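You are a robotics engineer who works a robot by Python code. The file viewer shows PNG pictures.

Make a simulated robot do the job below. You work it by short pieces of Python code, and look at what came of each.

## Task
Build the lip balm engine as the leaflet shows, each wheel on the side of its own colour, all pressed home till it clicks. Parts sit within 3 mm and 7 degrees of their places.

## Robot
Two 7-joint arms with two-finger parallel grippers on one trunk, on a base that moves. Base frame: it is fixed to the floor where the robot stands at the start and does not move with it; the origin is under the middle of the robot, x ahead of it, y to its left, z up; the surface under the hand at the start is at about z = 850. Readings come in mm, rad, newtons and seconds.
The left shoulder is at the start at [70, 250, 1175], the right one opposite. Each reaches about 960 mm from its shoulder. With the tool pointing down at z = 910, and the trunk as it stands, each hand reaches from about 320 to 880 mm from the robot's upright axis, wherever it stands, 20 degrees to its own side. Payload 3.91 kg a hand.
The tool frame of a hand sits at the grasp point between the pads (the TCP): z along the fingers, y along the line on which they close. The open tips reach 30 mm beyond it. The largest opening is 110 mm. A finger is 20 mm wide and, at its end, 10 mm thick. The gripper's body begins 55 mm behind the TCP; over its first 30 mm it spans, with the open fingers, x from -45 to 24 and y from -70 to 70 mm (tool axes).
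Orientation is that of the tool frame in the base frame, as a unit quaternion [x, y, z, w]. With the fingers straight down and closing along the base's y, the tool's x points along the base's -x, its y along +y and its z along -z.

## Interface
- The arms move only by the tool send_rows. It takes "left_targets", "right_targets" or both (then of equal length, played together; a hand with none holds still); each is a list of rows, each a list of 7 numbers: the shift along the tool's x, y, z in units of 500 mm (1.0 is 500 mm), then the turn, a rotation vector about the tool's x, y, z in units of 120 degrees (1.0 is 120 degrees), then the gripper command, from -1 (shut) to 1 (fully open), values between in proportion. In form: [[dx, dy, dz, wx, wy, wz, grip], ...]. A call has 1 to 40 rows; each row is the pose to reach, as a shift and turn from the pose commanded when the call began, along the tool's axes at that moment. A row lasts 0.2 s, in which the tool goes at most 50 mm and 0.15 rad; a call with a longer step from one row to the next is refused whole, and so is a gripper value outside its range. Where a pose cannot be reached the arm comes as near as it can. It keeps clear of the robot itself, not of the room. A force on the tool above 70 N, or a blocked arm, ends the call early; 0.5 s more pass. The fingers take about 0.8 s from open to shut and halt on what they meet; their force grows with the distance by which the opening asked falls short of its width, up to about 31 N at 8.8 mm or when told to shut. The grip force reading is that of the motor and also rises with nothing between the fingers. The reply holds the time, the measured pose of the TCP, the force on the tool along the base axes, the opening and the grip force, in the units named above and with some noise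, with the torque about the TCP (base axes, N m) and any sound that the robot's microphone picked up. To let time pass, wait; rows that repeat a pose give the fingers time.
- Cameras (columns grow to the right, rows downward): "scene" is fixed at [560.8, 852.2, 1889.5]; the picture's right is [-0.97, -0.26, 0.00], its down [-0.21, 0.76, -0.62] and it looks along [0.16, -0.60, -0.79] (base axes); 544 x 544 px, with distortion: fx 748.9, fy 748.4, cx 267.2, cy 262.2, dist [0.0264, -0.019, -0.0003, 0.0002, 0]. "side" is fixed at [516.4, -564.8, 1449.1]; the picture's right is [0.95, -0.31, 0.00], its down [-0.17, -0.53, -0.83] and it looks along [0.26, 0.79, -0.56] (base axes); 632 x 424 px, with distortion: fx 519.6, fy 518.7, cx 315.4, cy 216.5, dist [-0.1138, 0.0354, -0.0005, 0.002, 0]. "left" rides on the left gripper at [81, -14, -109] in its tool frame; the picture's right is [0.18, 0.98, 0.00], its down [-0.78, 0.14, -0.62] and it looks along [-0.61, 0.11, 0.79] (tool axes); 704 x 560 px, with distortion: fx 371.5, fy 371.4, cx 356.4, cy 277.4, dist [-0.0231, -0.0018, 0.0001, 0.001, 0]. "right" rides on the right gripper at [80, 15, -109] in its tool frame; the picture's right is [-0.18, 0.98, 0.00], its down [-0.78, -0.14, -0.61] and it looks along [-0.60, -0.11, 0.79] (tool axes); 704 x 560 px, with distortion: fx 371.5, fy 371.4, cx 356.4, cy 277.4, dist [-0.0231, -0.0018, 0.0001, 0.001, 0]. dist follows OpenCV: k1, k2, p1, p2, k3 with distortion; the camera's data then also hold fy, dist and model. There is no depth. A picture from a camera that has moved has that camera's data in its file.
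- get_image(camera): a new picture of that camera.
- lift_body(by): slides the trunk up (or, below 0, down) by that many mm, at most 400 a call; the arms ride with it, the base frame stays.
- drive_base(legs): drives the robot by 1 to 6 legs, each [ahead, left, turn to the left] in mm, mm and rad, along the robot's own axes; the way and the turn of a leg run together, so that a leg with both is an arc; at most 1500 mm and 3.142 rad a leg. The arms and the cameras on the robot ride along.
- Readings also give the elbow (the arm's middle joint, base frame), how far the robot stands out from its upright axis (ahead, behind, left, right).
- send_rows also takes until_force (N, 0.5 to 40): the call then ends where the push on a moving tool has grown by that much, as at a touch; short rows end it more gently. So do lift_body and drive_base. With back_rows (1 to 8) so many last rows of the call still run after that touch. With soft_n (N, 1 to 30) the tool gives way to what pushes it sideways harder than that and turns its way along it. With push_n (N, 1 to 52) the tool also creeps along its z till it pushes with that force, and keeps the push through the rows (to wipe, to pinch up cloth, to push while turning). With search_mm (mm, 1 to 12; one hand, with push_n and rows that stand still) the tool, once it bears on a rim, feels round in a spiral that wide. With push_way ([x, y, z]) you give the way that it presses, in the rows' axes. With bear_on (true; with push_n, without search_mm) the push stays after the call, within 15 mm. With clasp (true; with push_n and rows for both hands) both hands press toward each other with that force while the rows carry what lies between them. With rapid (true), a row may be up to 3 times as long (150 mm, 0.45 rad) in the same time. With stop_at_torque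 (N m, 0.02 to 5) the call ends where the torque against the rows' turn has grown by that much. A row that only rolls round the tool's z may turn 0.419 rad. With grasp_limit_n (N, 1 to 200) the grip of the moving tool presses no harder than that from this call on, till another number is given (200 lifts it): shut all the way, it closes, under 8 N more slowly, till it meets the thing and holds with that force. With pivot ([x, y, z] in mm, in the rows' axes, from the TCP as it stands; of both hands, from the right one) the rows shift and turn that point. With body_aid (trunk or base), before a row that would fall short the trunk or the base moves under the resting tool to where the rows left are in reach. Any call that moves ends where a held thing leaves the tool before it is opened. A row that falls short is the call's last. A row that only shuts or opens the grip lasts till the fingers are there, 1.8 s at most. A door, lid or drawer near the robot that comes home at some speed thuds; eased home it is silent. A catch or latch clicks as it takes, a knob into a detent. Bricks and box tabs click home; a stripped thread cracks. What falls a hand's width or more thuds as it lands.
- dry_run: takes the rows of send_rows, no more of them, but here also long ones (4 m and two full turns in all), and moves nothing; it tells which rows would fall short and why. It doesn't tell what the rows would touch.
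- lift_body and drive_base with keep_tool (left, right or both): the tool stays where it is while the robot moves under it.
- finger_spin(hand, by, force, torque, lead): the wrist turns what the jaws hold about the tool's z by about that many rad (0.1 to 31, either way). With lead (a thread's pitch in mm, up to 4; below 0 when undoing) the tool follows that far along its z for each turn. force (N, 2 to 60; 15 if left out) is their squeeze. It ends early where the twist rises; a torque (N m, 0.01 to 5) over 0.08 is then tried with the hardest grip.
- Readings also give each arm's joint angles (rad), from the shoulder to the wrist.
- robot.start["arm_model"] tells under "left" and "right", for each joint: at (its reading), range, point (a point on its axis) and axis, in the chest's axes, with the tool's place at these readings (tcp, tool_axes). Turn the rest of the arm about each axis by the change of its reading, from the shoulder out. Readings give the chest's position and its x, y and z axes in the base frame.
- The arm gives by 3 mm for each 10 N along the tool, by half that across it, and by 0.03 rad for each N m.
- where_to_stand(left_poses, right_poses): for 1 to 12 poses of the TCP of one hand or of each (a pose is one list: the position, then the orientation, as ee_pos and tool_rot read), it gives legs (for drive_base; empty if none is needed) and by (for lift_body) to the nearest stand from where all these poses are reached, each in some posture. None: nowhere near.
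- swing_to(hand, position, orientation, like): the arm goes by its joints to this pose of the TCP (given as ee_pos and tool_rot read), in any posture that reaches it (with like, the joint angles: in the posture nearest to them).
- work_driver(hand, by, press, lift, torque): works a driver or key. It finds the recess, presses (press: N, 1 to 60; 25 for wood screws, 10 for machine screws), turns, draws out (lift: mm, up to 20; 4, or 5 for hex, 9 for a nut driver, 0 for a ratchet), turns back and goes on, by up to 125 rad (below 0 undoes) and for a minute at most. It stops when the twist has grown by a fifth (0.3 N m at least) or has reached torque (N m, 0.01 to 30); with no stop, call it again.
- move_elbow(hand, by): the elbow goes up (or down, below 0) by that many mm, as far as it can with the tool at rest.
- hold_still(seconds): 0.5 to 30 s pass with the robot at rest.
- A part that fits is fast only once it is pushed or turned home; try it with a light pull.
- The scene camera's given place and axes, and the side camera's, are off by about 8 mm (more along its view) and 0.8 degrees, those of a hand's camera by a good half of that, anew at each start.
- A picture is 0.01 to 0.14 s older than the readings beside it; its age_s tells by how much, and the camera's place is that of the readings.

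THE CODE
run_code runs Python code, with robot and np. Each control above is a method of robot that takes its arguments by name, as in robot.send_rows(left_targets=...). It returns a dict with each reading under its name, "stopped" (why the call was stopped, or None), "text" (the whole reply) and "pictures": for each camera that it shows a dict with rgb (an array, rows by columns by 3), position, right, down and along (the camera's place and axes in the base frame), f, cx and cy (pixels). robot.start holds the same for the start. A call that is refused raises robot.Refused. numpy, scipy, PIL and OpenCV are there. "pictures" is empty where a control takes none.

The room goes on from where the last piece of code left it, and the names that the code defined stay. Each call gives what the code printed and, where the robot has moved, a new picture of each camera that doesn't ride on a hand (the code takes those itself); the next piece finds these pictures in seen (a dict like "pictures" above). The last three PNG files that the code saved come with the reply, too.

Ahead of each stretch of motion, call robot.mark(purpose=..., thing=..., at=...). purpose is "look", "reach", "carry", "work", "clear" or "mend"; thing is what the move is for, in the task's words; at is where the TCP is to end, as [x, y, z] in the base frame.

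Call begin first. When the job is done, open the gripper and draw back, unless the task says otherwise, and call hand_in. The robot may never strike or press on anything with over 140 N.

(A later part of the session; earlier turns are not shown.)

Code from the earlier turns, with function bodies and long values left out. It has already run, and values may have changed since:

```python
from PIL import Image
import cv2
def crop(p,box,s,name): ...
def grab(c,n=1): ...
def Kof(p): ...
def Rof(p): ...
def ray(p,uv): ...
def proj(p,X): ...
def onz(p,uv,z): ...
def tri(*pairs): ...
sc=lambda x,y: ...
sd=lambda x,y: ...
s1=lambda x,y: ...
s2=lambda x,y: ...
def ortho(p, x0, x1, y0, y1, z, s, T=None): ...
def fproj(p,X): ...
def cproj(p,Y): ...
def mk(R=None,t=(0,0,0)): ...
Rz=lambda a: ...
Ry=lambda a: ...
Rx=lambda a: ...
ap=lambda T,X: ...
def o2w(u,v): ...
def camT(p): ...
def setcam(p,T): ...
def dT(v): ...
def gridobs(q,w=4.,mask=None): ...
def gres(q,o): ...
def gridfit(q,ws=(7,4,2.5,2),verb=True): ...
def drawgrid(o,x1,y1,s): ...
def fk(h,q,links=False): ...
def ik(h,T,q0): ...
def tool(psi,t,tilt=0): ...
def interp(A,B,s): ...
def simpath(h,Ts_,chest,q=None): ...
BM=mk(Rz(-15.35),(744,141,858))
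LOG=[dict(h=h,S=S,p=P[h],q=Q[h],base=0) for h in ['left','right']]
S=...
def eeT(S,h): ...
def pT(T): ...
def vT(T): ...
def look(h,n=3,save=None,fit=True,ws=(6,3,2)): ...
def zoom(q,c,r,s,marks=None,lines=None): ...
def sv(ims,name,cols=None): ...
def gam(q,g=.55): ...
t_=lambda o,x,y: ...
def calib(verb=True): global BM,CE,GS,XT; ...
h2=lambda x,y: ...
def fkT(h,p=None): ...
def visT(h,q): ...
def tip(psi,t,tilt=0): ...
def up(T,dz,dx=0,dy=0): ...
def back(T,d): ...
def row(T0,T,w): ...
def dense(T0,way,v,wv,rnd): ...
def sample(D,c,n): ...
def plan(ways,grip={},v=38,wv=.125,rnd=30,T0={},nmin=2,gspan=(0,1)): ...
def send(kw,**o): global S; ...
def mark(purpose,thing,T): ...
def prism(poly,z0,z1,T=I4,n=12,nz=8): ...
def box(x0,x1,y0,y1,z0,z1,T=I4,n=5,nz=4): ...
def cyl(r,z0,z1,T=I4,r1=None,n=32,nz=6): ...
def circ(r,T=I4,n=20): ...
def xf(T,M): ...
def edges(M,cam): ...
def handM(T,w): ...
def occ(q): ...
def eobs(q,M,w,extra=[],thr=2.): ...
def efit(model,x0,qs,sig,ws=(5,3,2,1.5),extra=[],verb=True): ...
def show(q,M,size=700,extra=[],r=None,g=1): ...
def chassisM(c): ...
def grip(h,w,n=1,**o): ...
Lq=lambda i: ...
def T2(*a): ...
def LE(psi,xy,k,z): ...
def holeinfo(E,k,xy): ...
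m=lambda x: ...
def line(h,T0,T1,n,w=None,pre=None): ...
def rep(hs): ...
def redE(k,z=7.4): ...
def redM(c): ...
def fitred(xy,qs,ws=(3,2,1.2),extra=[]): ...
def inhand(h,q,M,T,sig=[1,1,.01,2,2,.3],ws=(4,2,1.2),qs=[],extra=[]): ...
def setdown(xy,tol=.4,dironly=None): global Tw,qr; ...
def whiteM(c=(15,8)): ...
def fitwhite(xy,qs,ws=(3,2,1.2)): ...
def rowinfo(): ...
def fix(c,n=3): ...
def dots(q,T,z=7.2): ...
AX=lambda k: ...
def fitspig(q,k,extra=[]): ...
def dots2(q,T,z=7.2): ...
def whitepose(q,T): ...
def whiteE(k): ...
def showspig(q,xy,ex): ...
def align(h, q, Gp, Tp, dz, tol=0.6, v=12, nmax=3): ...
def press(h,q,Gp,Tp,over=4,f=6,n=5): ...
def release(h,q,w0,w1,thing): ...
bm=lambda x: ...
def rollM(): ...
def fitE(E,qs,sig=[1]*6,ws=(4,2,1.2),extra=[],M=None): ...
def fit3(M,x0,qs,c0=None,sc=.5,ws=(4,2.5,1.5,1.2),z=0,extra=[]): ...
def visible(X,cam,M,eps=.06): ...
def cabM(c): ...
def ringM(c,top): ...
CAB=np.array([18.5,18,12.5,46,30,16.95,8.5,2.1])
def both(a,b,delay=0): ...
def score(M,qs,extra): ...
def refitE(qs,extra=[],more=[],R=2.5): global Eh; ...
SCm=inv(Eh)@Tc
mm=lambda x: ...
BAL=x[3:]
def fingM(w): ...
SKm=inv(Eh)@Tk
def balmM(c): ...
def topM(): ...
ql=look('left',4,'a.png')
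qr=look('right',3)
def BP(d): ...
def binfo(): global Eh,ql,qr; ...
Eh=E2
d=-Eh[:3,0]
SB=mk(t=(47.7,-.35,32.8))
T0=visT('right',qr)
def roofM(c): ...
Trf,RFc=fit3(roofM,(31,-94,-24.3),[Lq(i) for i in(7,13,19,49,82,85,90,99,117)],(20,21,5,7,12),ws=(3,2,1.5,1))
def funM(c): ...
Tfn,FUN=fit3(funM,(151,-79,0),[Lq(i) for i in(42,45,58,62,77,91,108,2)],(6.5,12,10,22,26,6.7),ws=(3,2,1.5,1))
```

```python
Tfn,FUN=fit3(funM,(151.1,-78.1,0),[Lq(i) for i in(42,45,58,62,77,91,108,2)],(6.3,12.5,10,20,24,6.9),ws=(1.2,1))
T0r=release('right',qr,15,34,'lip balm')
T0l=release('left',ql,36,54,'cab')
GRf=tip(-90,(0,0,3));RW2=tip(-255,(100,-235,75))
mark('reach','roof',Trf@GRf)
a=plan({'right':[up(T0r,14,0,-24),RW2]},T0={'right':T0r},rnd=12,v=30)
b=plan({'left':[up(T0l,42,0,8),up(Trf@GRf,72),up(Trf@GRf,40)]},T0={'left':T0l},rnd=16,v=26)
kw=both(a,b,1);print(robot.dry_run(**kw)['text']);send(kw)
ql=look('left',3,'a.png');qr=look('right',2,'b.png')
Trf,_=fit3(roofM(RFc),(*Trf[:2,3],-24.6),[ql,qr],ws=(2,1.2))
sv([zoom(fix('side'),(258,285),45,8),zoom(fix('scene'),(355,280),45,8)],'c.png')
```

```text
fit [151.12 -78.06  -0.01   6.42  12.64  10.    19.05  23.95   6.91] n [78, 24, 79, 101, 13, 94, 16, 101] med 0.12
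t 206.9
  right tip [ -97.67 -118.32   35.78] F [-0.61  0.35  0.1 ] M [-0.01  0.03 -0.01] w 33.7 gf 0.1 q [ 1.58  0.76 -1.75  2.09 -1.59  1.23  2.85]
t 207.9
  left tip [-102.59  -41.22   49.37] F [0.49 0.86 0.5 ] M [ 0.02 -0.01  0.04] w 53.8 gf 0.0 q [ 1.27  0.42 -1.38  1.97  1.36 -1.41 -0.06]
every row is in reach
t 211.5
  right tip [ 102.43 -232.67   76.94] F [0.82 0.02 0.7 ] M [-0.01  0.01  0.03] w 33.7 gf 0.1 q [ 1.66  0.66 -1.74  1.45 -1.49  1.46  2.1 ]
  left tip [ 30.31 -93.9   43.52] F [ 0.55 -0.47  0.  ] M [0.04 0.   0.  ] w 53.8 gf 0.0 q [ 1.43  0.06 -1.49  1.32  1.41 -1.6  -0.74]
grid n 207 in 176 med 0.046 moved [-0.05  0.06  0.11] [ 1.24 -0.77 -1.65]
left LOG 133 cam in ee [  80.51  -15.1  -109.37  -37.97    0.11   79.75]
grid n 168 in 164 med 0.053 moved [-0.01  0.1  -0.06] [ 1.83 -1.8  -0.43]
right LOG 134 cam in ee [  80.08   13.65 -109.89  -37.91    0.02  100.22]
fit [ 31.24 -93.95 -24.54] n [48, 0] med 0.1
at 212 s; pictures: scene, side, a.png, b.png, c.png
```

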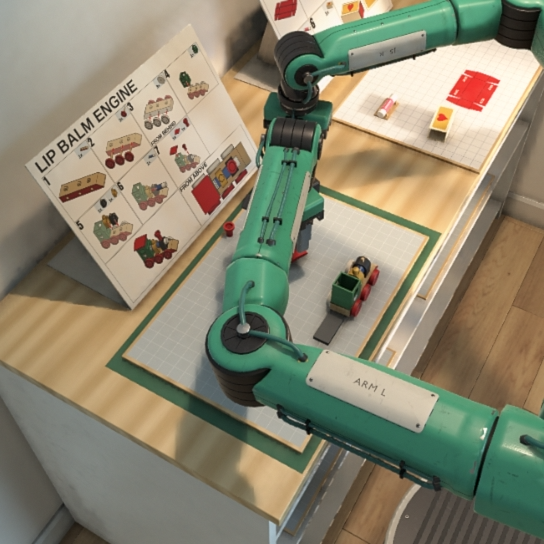

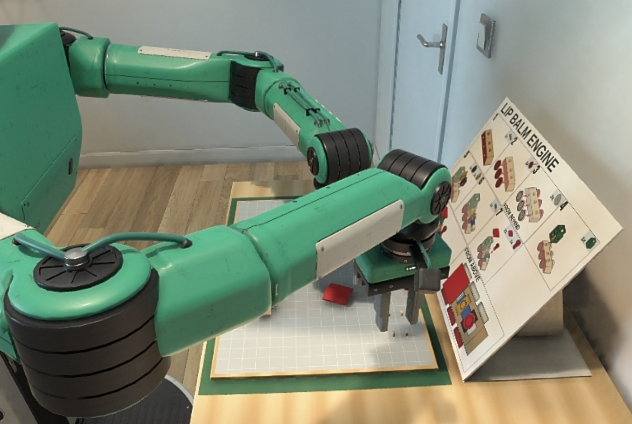

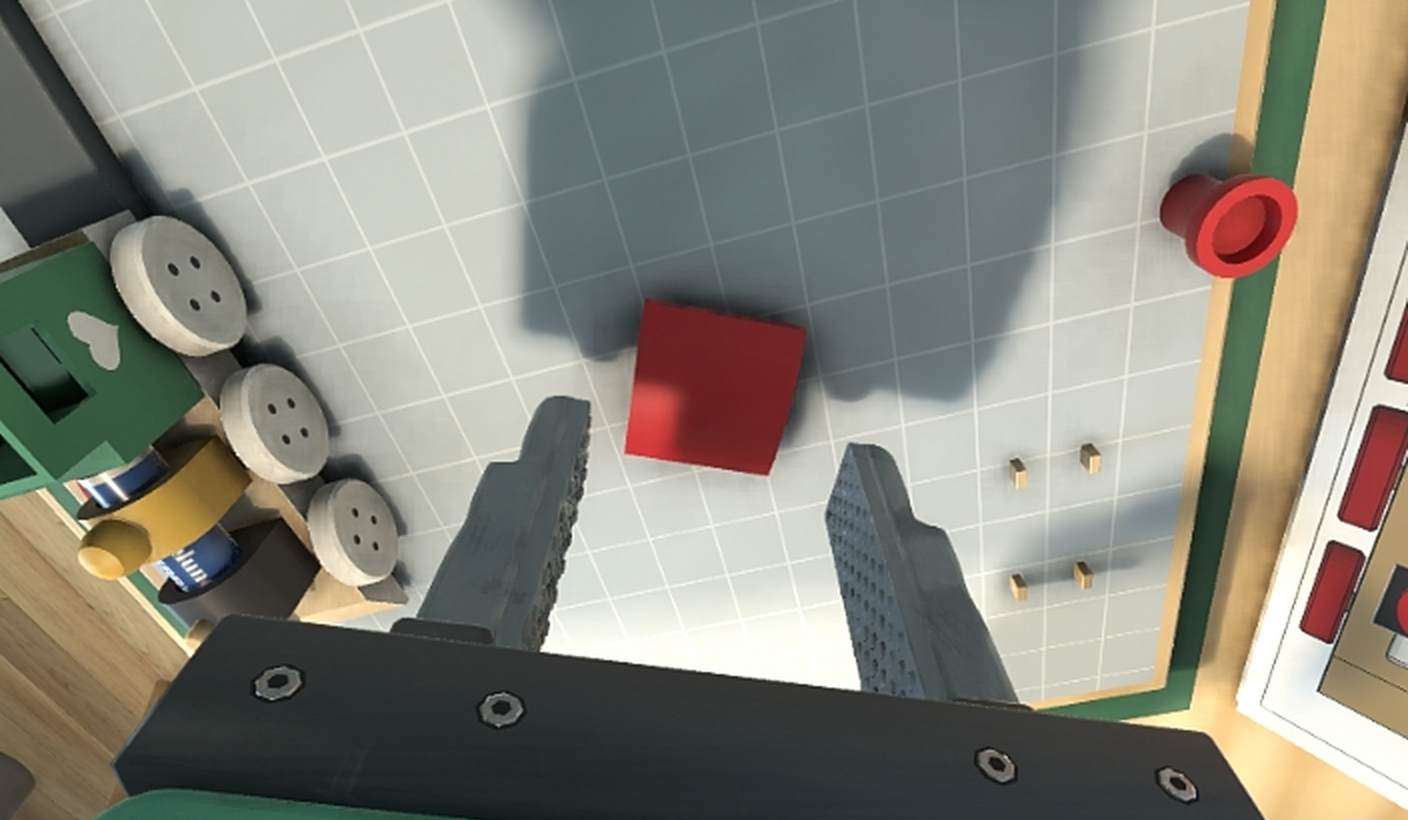

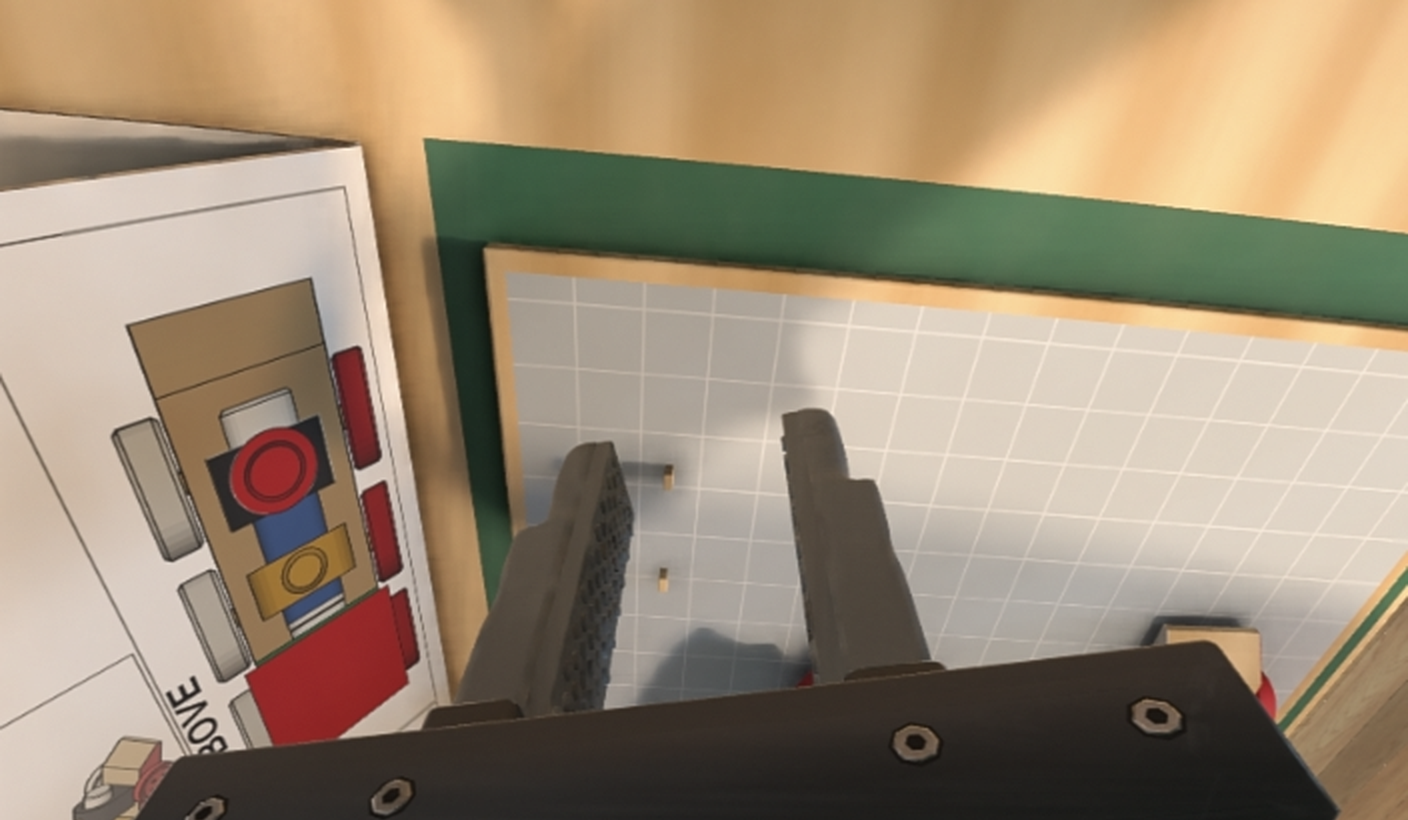

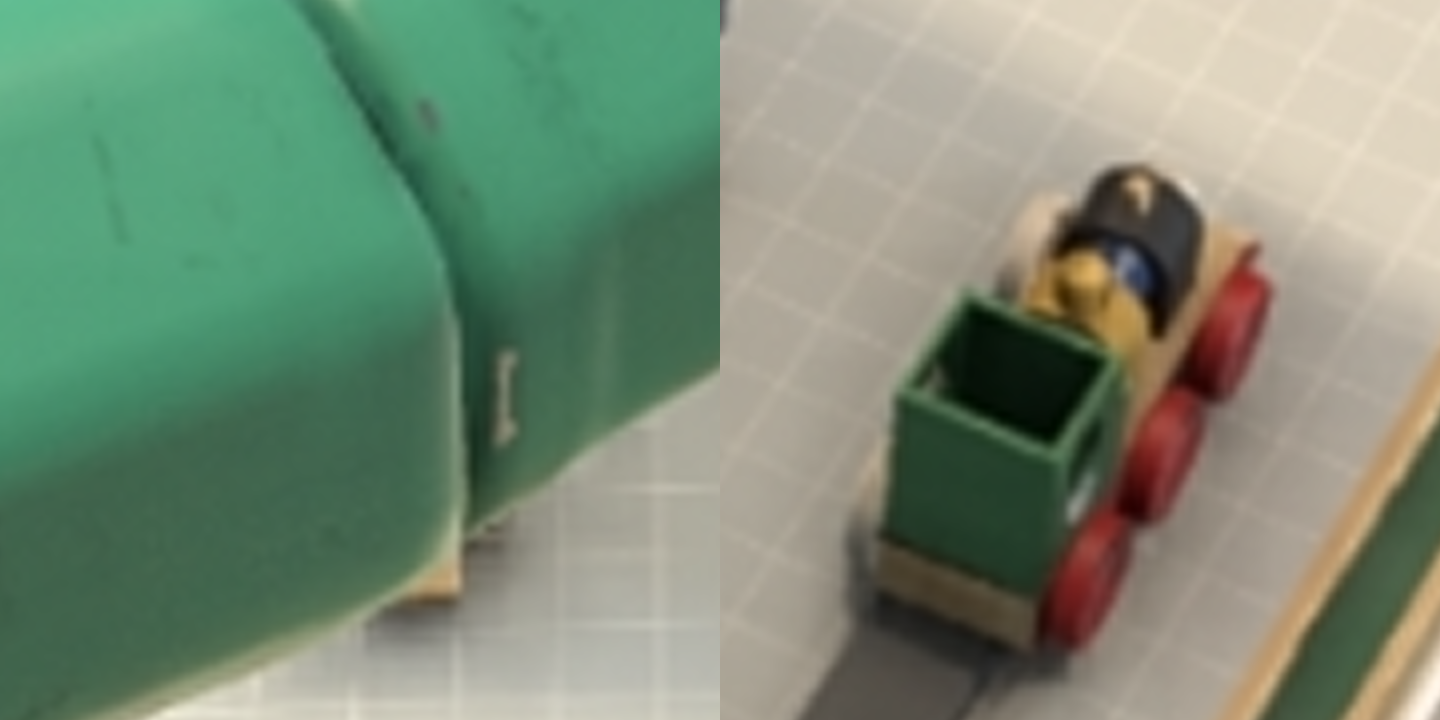

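```python
import inspect
print(RFc,FUN)
print(pT(Trf),pT(Tfn),pT(Eh))
print(SCm,SKm)
```

```text
[20.03 21.02  5.86  8.91 13.64] [ 6.42 12.64 10.   19.05 23.95  6.91]
[ 31.24 -93.95   0.     0.     0.   -24.54] [151.12 -78.06   0.     0.     0.    -0.01] [-100.5   -71.5     8.22    0.08    1.54  -87.72]
[[  1.     0.03  -0.   -33.44]
 [ -0.03   1.    -0.     0.04]
 [  0.     0.     1.    16.26]
 [  0.     0.     0.     1.  ]] [[ 1.   -0.   -0.   29.89]
 [ 0.    1.    0.   -0.22]
 [ 0.   -0.    1.   16.07]
 [ 0.    0.    0.    1.  ]]
at 212 s; pictures: none, as the robot has not moved
```

```python
qs_=fix('scene');qd_=fix('side')
ql=look('left',3);qr=look('right',3)
sv([cv2.resize(qs_['rgb'],(816,816),interpolation=cv2.INTER_CUBIC),cv2.resize(qd_['rgb'],(1216,816),interpolation=cv2.INTER_CUBIC)],'a.png',2)
sv([ql['rgb'],qr['rgb']],'b.png',2)
sv([show(ql,xf(Trf,roofM(RFc)),600),show(qd_,xf(Trf,roofM(RFc)),600)],'c.png',2)
```

```text
grid n 213 in 180 med 0.048 moved [-0.03  0.06  0.12] [ 1.2  -0.72 -1.63]
left LOG 135 cam in ee [  80.51  -15.1  -109.37  -37.97    0.11   79.75]
grid n 171 in 166 med 0.057 moved [-0.01  0.09 -0.06] [ 1.84 -1.79 -0.45]
right LOG 136 cam in ee [  80.08   13.65 -109.89  -37.91    0.02  100.22]
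at 212 s; pictures: b.png, c.png
```

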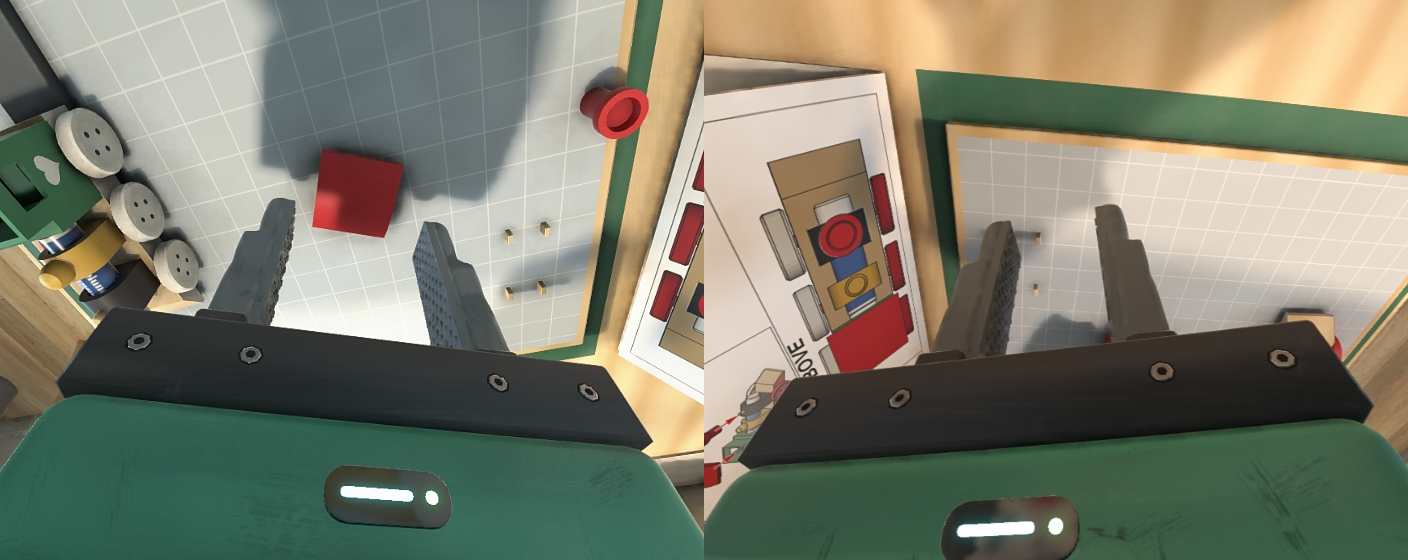

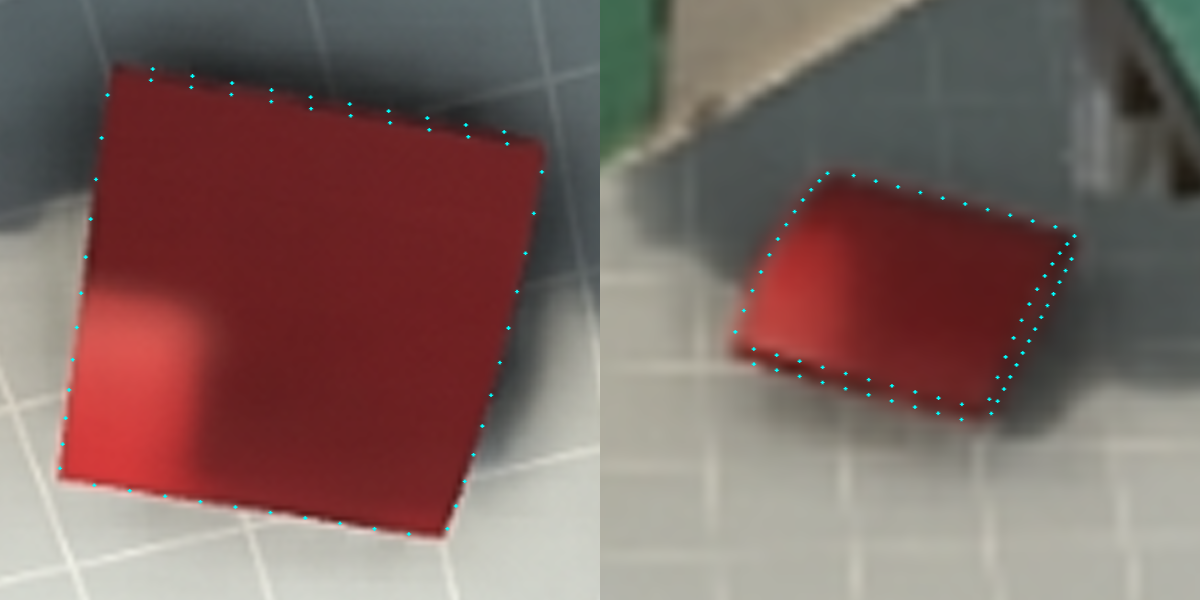

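```python
Image.fromarray(cv2.resize(qd_['rgb'],(1264,848),interpolation=cv2.INTER_CUBIC)).save('a1.png')
Image.fromarray(cv2.resize(qs_['rgb'],(1088,1088),interpolation=cv2.INTER_CUBIC)).save('a2.png')
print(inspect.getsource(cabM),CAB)
Eh0=Eh.copy()
e=pT(Eh);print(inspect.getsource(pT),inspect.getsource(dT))
Eh=mk(Rz(-87.7)@Ry(1.0)@Rx(.15),(-100.5,-72.3,8.0));print(pT(Eh))
refitE([ql,qd_],xf(Eh@SB,balmM(BAL)),more=topM(),R=2.5)
sv([show(ql,xf(Eh,rollM()+topM()),700),show(qd_,xf(Eh,rollM()+topM()),700)],'c.png',2)
```

```text
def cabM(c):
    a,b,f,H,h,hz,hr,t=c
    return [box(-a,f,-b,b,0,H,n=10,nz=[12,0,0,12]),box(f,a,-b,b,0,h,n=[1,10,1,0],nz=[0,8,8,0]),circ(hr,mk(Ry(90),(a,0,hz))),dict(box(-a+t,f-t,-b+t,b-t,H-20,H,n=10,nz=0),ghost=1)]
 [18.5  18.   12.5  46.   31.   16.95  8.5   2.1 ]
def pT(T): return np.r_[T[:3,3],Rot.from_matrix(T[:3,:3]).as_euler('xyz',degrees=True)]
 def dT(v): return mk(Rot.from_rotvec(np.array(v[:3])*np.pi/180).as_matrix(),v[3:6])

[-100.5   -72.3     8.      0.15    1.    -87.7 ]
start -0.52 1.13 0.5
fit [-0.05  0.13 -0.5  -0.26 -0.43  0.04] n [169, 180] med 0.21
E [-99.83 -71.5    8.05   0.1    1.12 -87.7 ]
at 212 s; pictures: a1.png, a2.png, c.png
```

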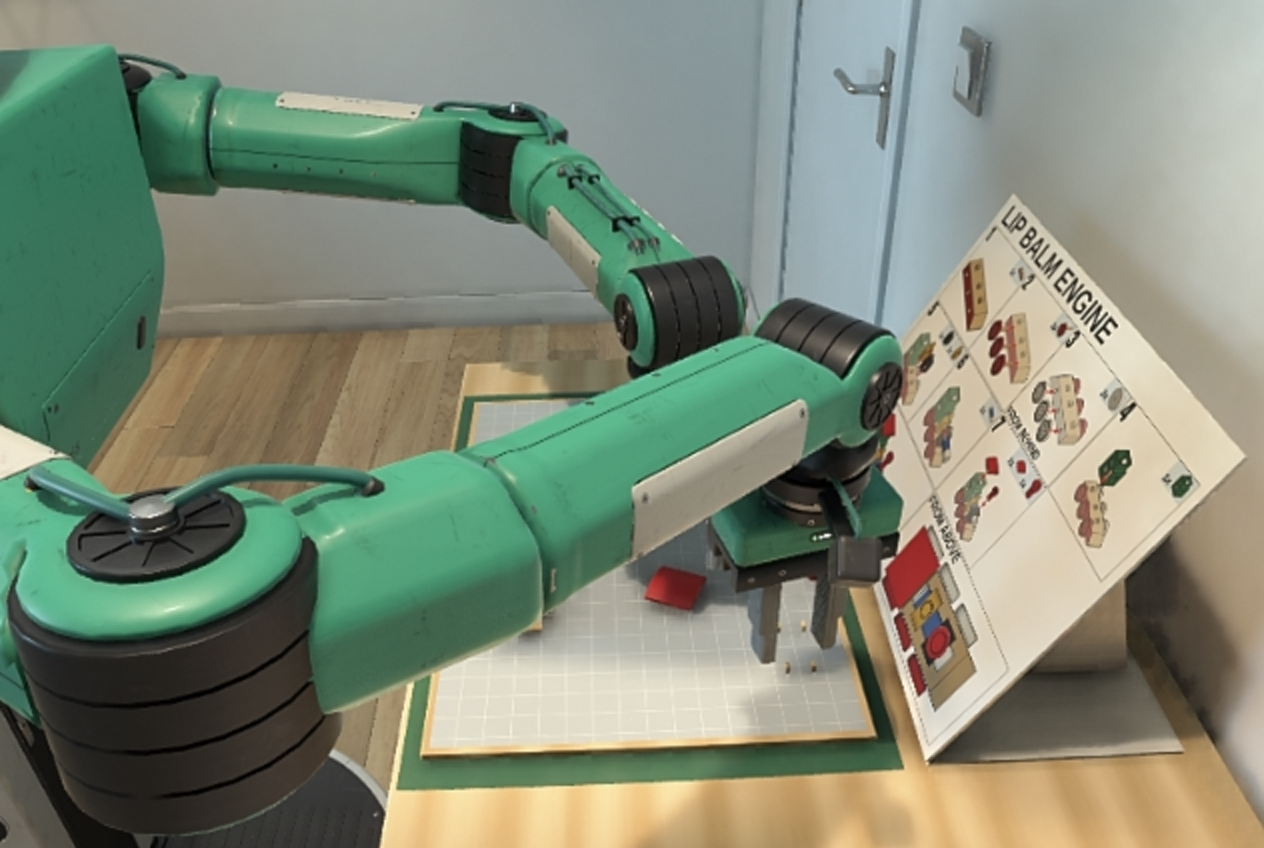

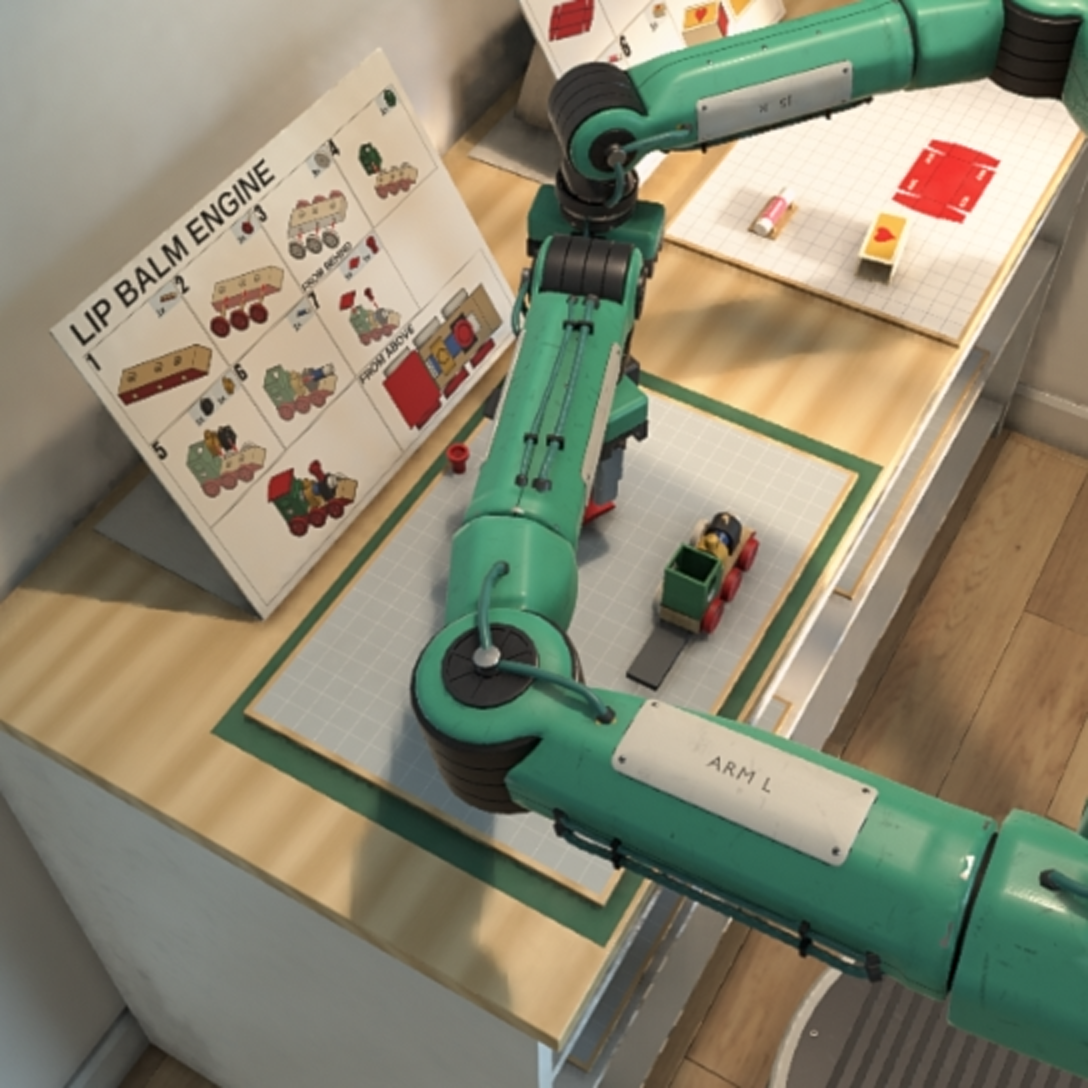

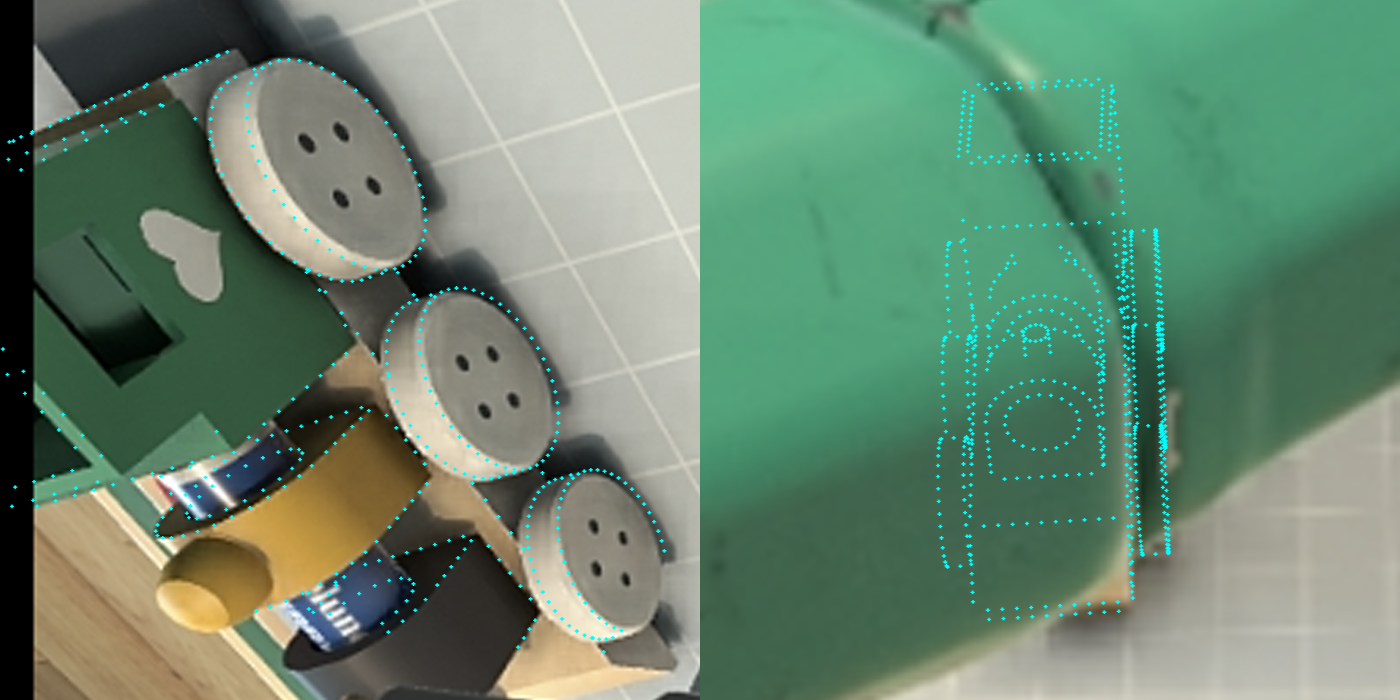

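```python
Eh=mk(Rz(-87.7)@Ry(1.0)@Rx(.15),(-100.5,-72.3,8.0))
refitE([ql,qs_],xf(Eh@SB,balmM(BAL)),more=topM(),R=2.5)
import types,glob
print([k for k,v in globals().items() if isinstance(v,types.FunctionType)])
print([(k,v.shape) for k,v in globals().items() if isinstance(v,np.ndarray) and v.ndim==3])
print(glob.glob('*.png'))
sv([show(ql,xf(Eh,rollM()+topM()),700),show(qs_,xf(Eh,rollM()+topM()),700)],'c.png',2)
```

```text
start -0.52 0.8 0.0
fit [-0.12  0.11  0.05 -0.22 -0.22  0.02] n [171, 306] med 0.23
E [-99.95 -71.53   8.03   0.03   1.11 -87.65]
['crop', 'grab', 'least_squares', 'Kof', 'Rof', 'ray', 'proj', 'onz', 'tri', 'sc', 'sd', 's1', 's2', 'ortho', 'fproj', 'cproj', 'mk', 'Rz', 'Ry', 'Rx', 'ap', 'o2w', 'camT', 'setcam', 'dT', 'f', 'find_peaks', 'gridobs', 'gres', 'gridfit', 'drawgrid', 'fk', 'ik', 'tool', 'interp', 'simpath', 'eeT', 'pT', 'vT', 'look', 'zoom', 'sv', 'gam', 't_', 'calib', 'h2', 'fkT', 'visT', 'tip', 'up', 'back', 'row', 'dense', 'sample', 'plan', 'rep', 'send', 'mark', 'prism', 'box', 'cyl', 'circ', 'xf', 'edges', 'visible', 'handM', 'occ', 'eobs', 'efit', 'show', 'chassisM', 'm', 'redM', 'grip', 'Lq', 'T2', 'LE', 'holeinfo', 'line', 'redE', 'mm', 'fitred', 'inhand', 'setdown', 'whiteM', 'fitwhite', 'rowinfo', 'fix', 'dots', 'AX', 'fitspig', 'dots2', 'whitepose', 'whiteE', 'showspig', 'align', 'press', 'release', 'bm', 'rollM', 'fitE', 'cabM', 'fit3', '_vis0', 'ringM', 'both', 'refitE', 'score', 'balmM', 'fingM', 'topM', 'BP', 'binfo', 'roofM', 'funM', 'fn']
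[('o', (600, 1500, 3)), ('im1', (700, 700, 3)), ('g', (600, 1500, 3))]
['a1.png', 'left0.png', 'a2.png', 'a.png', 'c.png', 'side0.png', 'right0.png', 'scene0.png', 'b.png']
at 212 s; pictures: c.png
```

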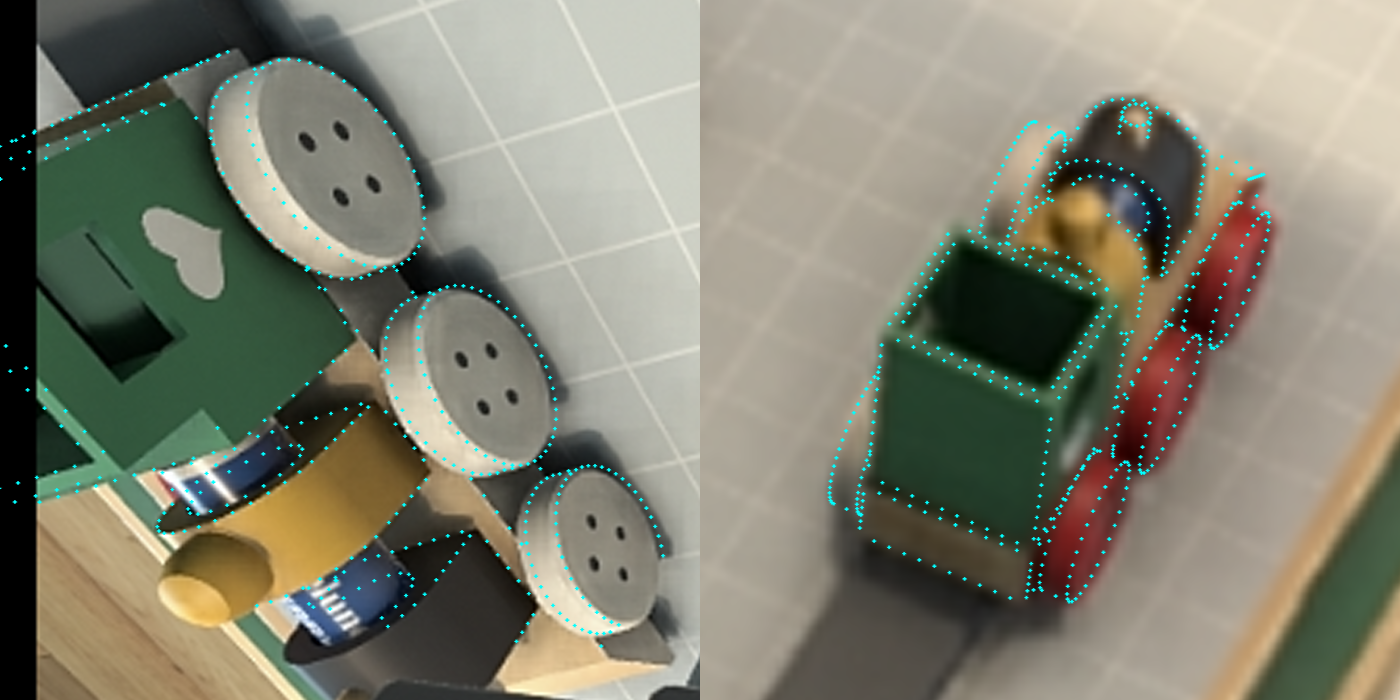

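```python
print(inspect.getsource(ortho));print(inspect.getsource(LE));
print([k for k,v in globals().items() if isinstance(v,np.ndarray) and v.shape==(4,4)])
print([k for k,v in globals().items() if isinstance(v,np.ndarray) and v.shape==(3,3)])
ims=[cv2.resize(LOG[i]['q']['rgb'],(176,140),interpolation=cv2.INTER_AREA).copy() for i in range(0,len(LOG))]
for i,im in enumerate(ims): cv2.putText(im,str(i),(3,135),0,.5,(255,255,0),1)
sv(ims[:135],'a.png',9)
```

```text
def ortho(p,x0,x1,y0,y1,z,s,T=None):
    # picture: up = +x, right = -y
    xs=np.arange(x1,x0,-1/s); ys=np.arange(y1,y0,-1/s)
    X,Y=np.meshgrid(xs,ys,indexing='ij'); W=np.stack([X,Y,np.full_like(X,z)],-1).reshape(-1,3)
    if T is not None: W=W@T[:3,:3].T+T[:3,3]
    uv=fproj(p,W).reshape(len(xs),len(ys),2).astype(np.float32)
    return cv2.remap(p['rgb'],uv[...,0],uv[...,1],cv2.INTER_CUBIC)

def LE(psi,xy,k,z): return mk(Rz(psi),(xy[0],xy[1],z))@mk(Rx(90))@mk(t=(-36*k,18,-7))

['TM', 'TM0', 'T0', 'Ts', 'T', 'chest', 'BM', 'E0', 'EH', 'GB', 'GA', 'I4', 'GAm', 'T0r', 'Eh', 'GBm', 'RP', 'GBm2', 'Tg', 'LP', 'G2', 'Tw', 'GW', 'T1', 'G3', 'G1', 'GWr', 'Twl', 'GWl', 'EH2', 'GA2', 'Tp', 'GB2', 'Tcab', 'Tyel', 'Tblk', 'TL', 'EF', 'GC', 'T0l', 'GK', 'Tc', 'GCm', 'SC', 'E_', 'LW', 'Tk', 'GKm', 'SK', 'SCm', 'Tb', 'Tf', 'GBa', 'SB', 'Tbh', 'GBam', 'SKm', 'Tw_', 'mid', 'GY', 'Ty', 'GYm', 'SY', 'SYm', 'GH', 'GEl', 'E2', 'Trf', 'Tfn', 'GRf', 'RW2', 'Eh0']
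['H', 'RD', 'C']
at 212 s; pictures: none, as the robot has not moved
```

```python
import os;print(os.getcwd())
sv(ims[:70],'a.png',7);sv(ims[67:137],'b.png',7)
```

```text
/workdir/runs/start0
at 212 s; pictures: a.png, b.png
```

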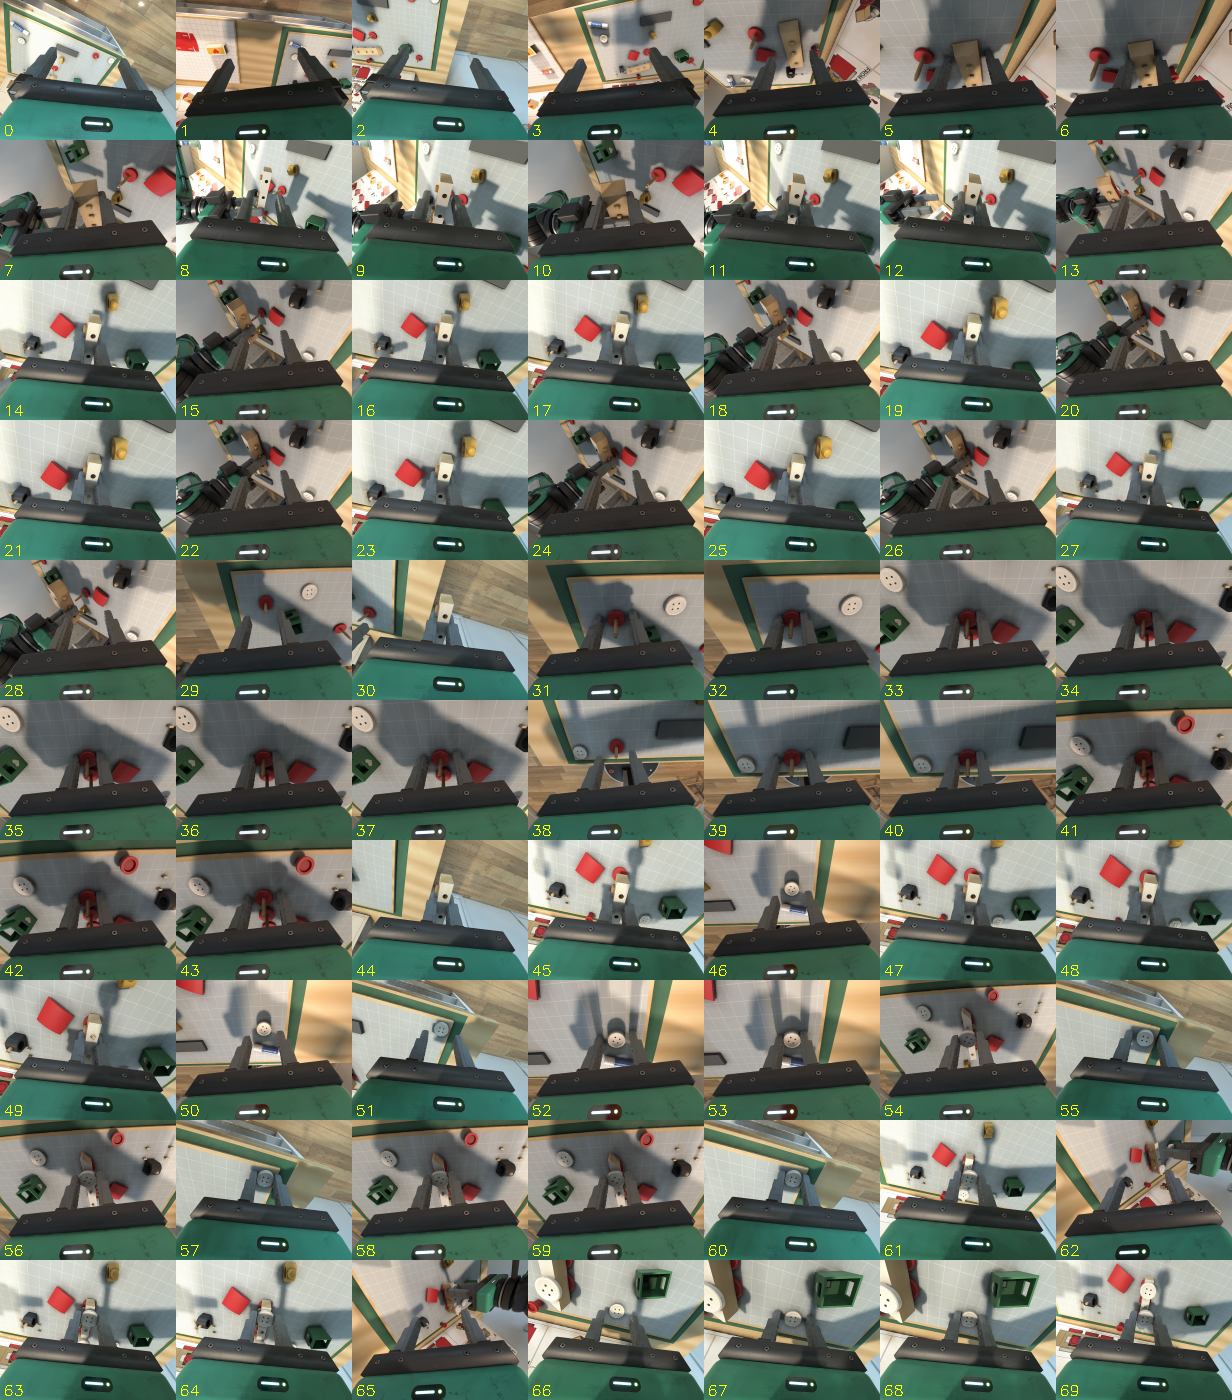

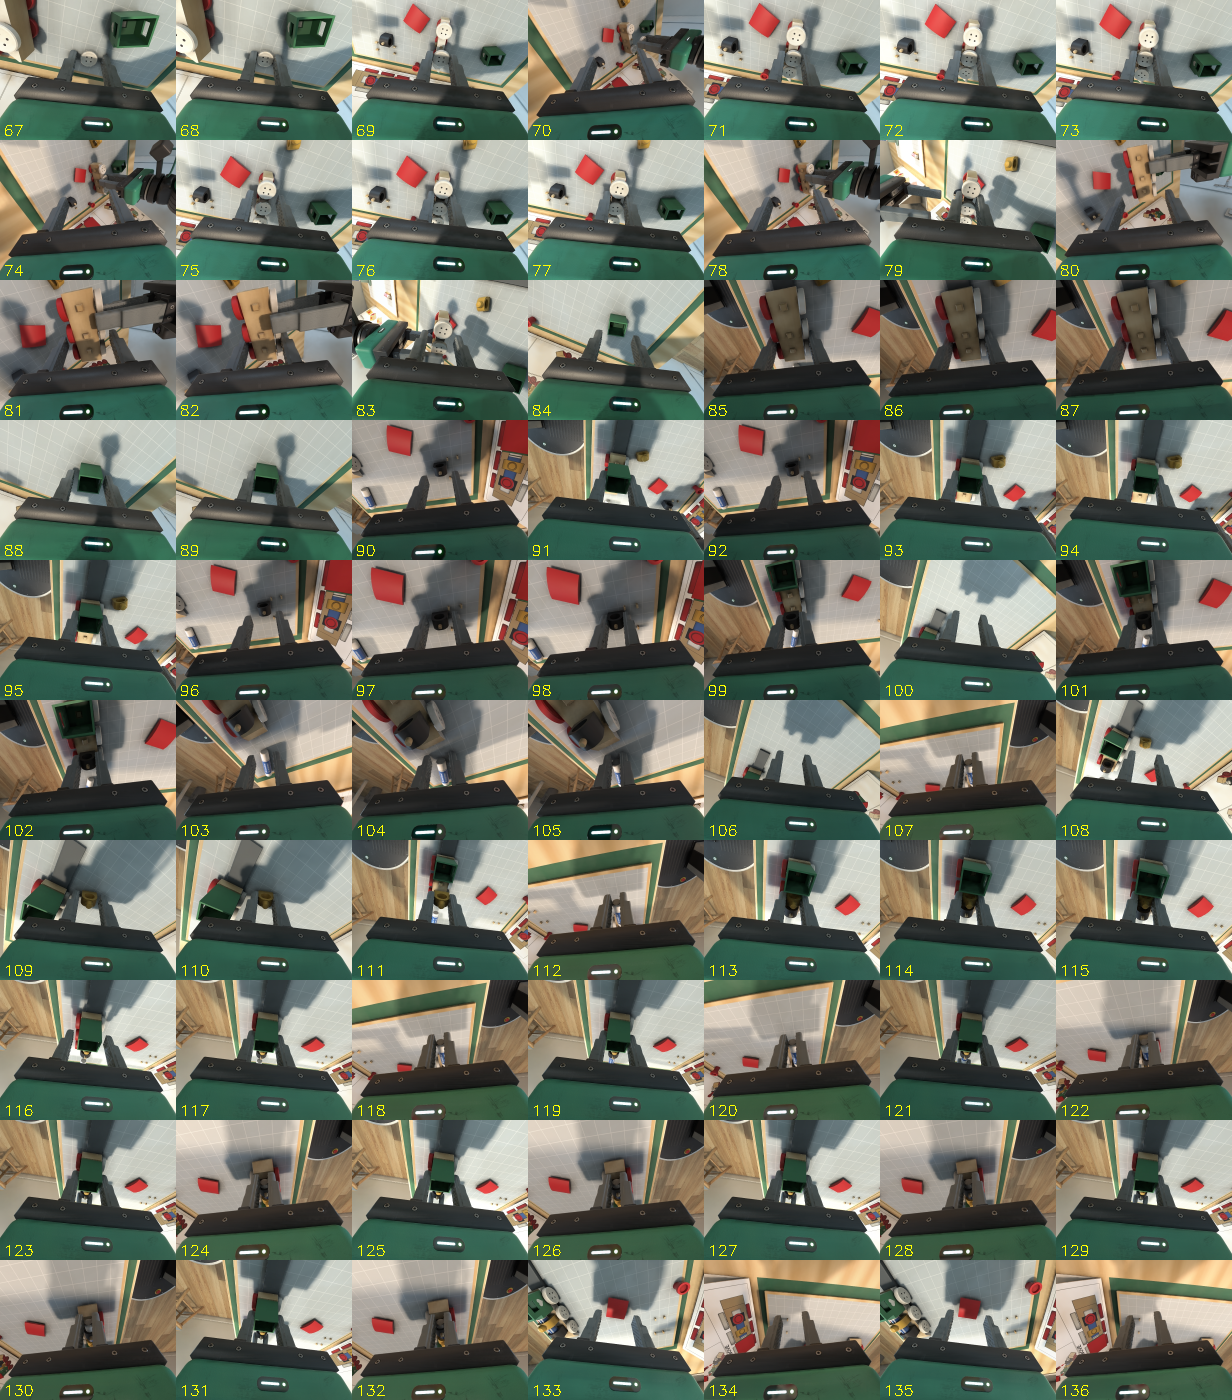

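```python
def roofP(): return roofM(RFc)+[box(-13.2,13.2,-15.7,15.7,0,5.9,n=10,nz=3)]
ims=[]
for i in (122,124,130,132,117,129):
    q=Lq(i);ims.append(show(q,xf(Trf,roofP()),450,g=.7))
for i in (122,124,130):
    q=Lq(i);c=fproj(q,ap(Trf,np.array([[0,0,6.]])))[0];ims.append(cv2.resize(zoom(gam(q,.7),c,56,4),(450,450)))
sv(ims,'a.png',3)
q=Lq(136);a=cv2.resize(q['rgb'][120:400,30:240],None,fx=4,fy=4,interpolation=cv2.INTER_CUBIC)
q=Lq(90);b=cv2.resize(q['rgb'][0:280,494:704],None,fx=4,fy=4,interpolation=cv2.INTER_CUBIC)
sv([a,b],'b.png',2)
```

```text
at 212 s; pictures: a.png, b.png
```

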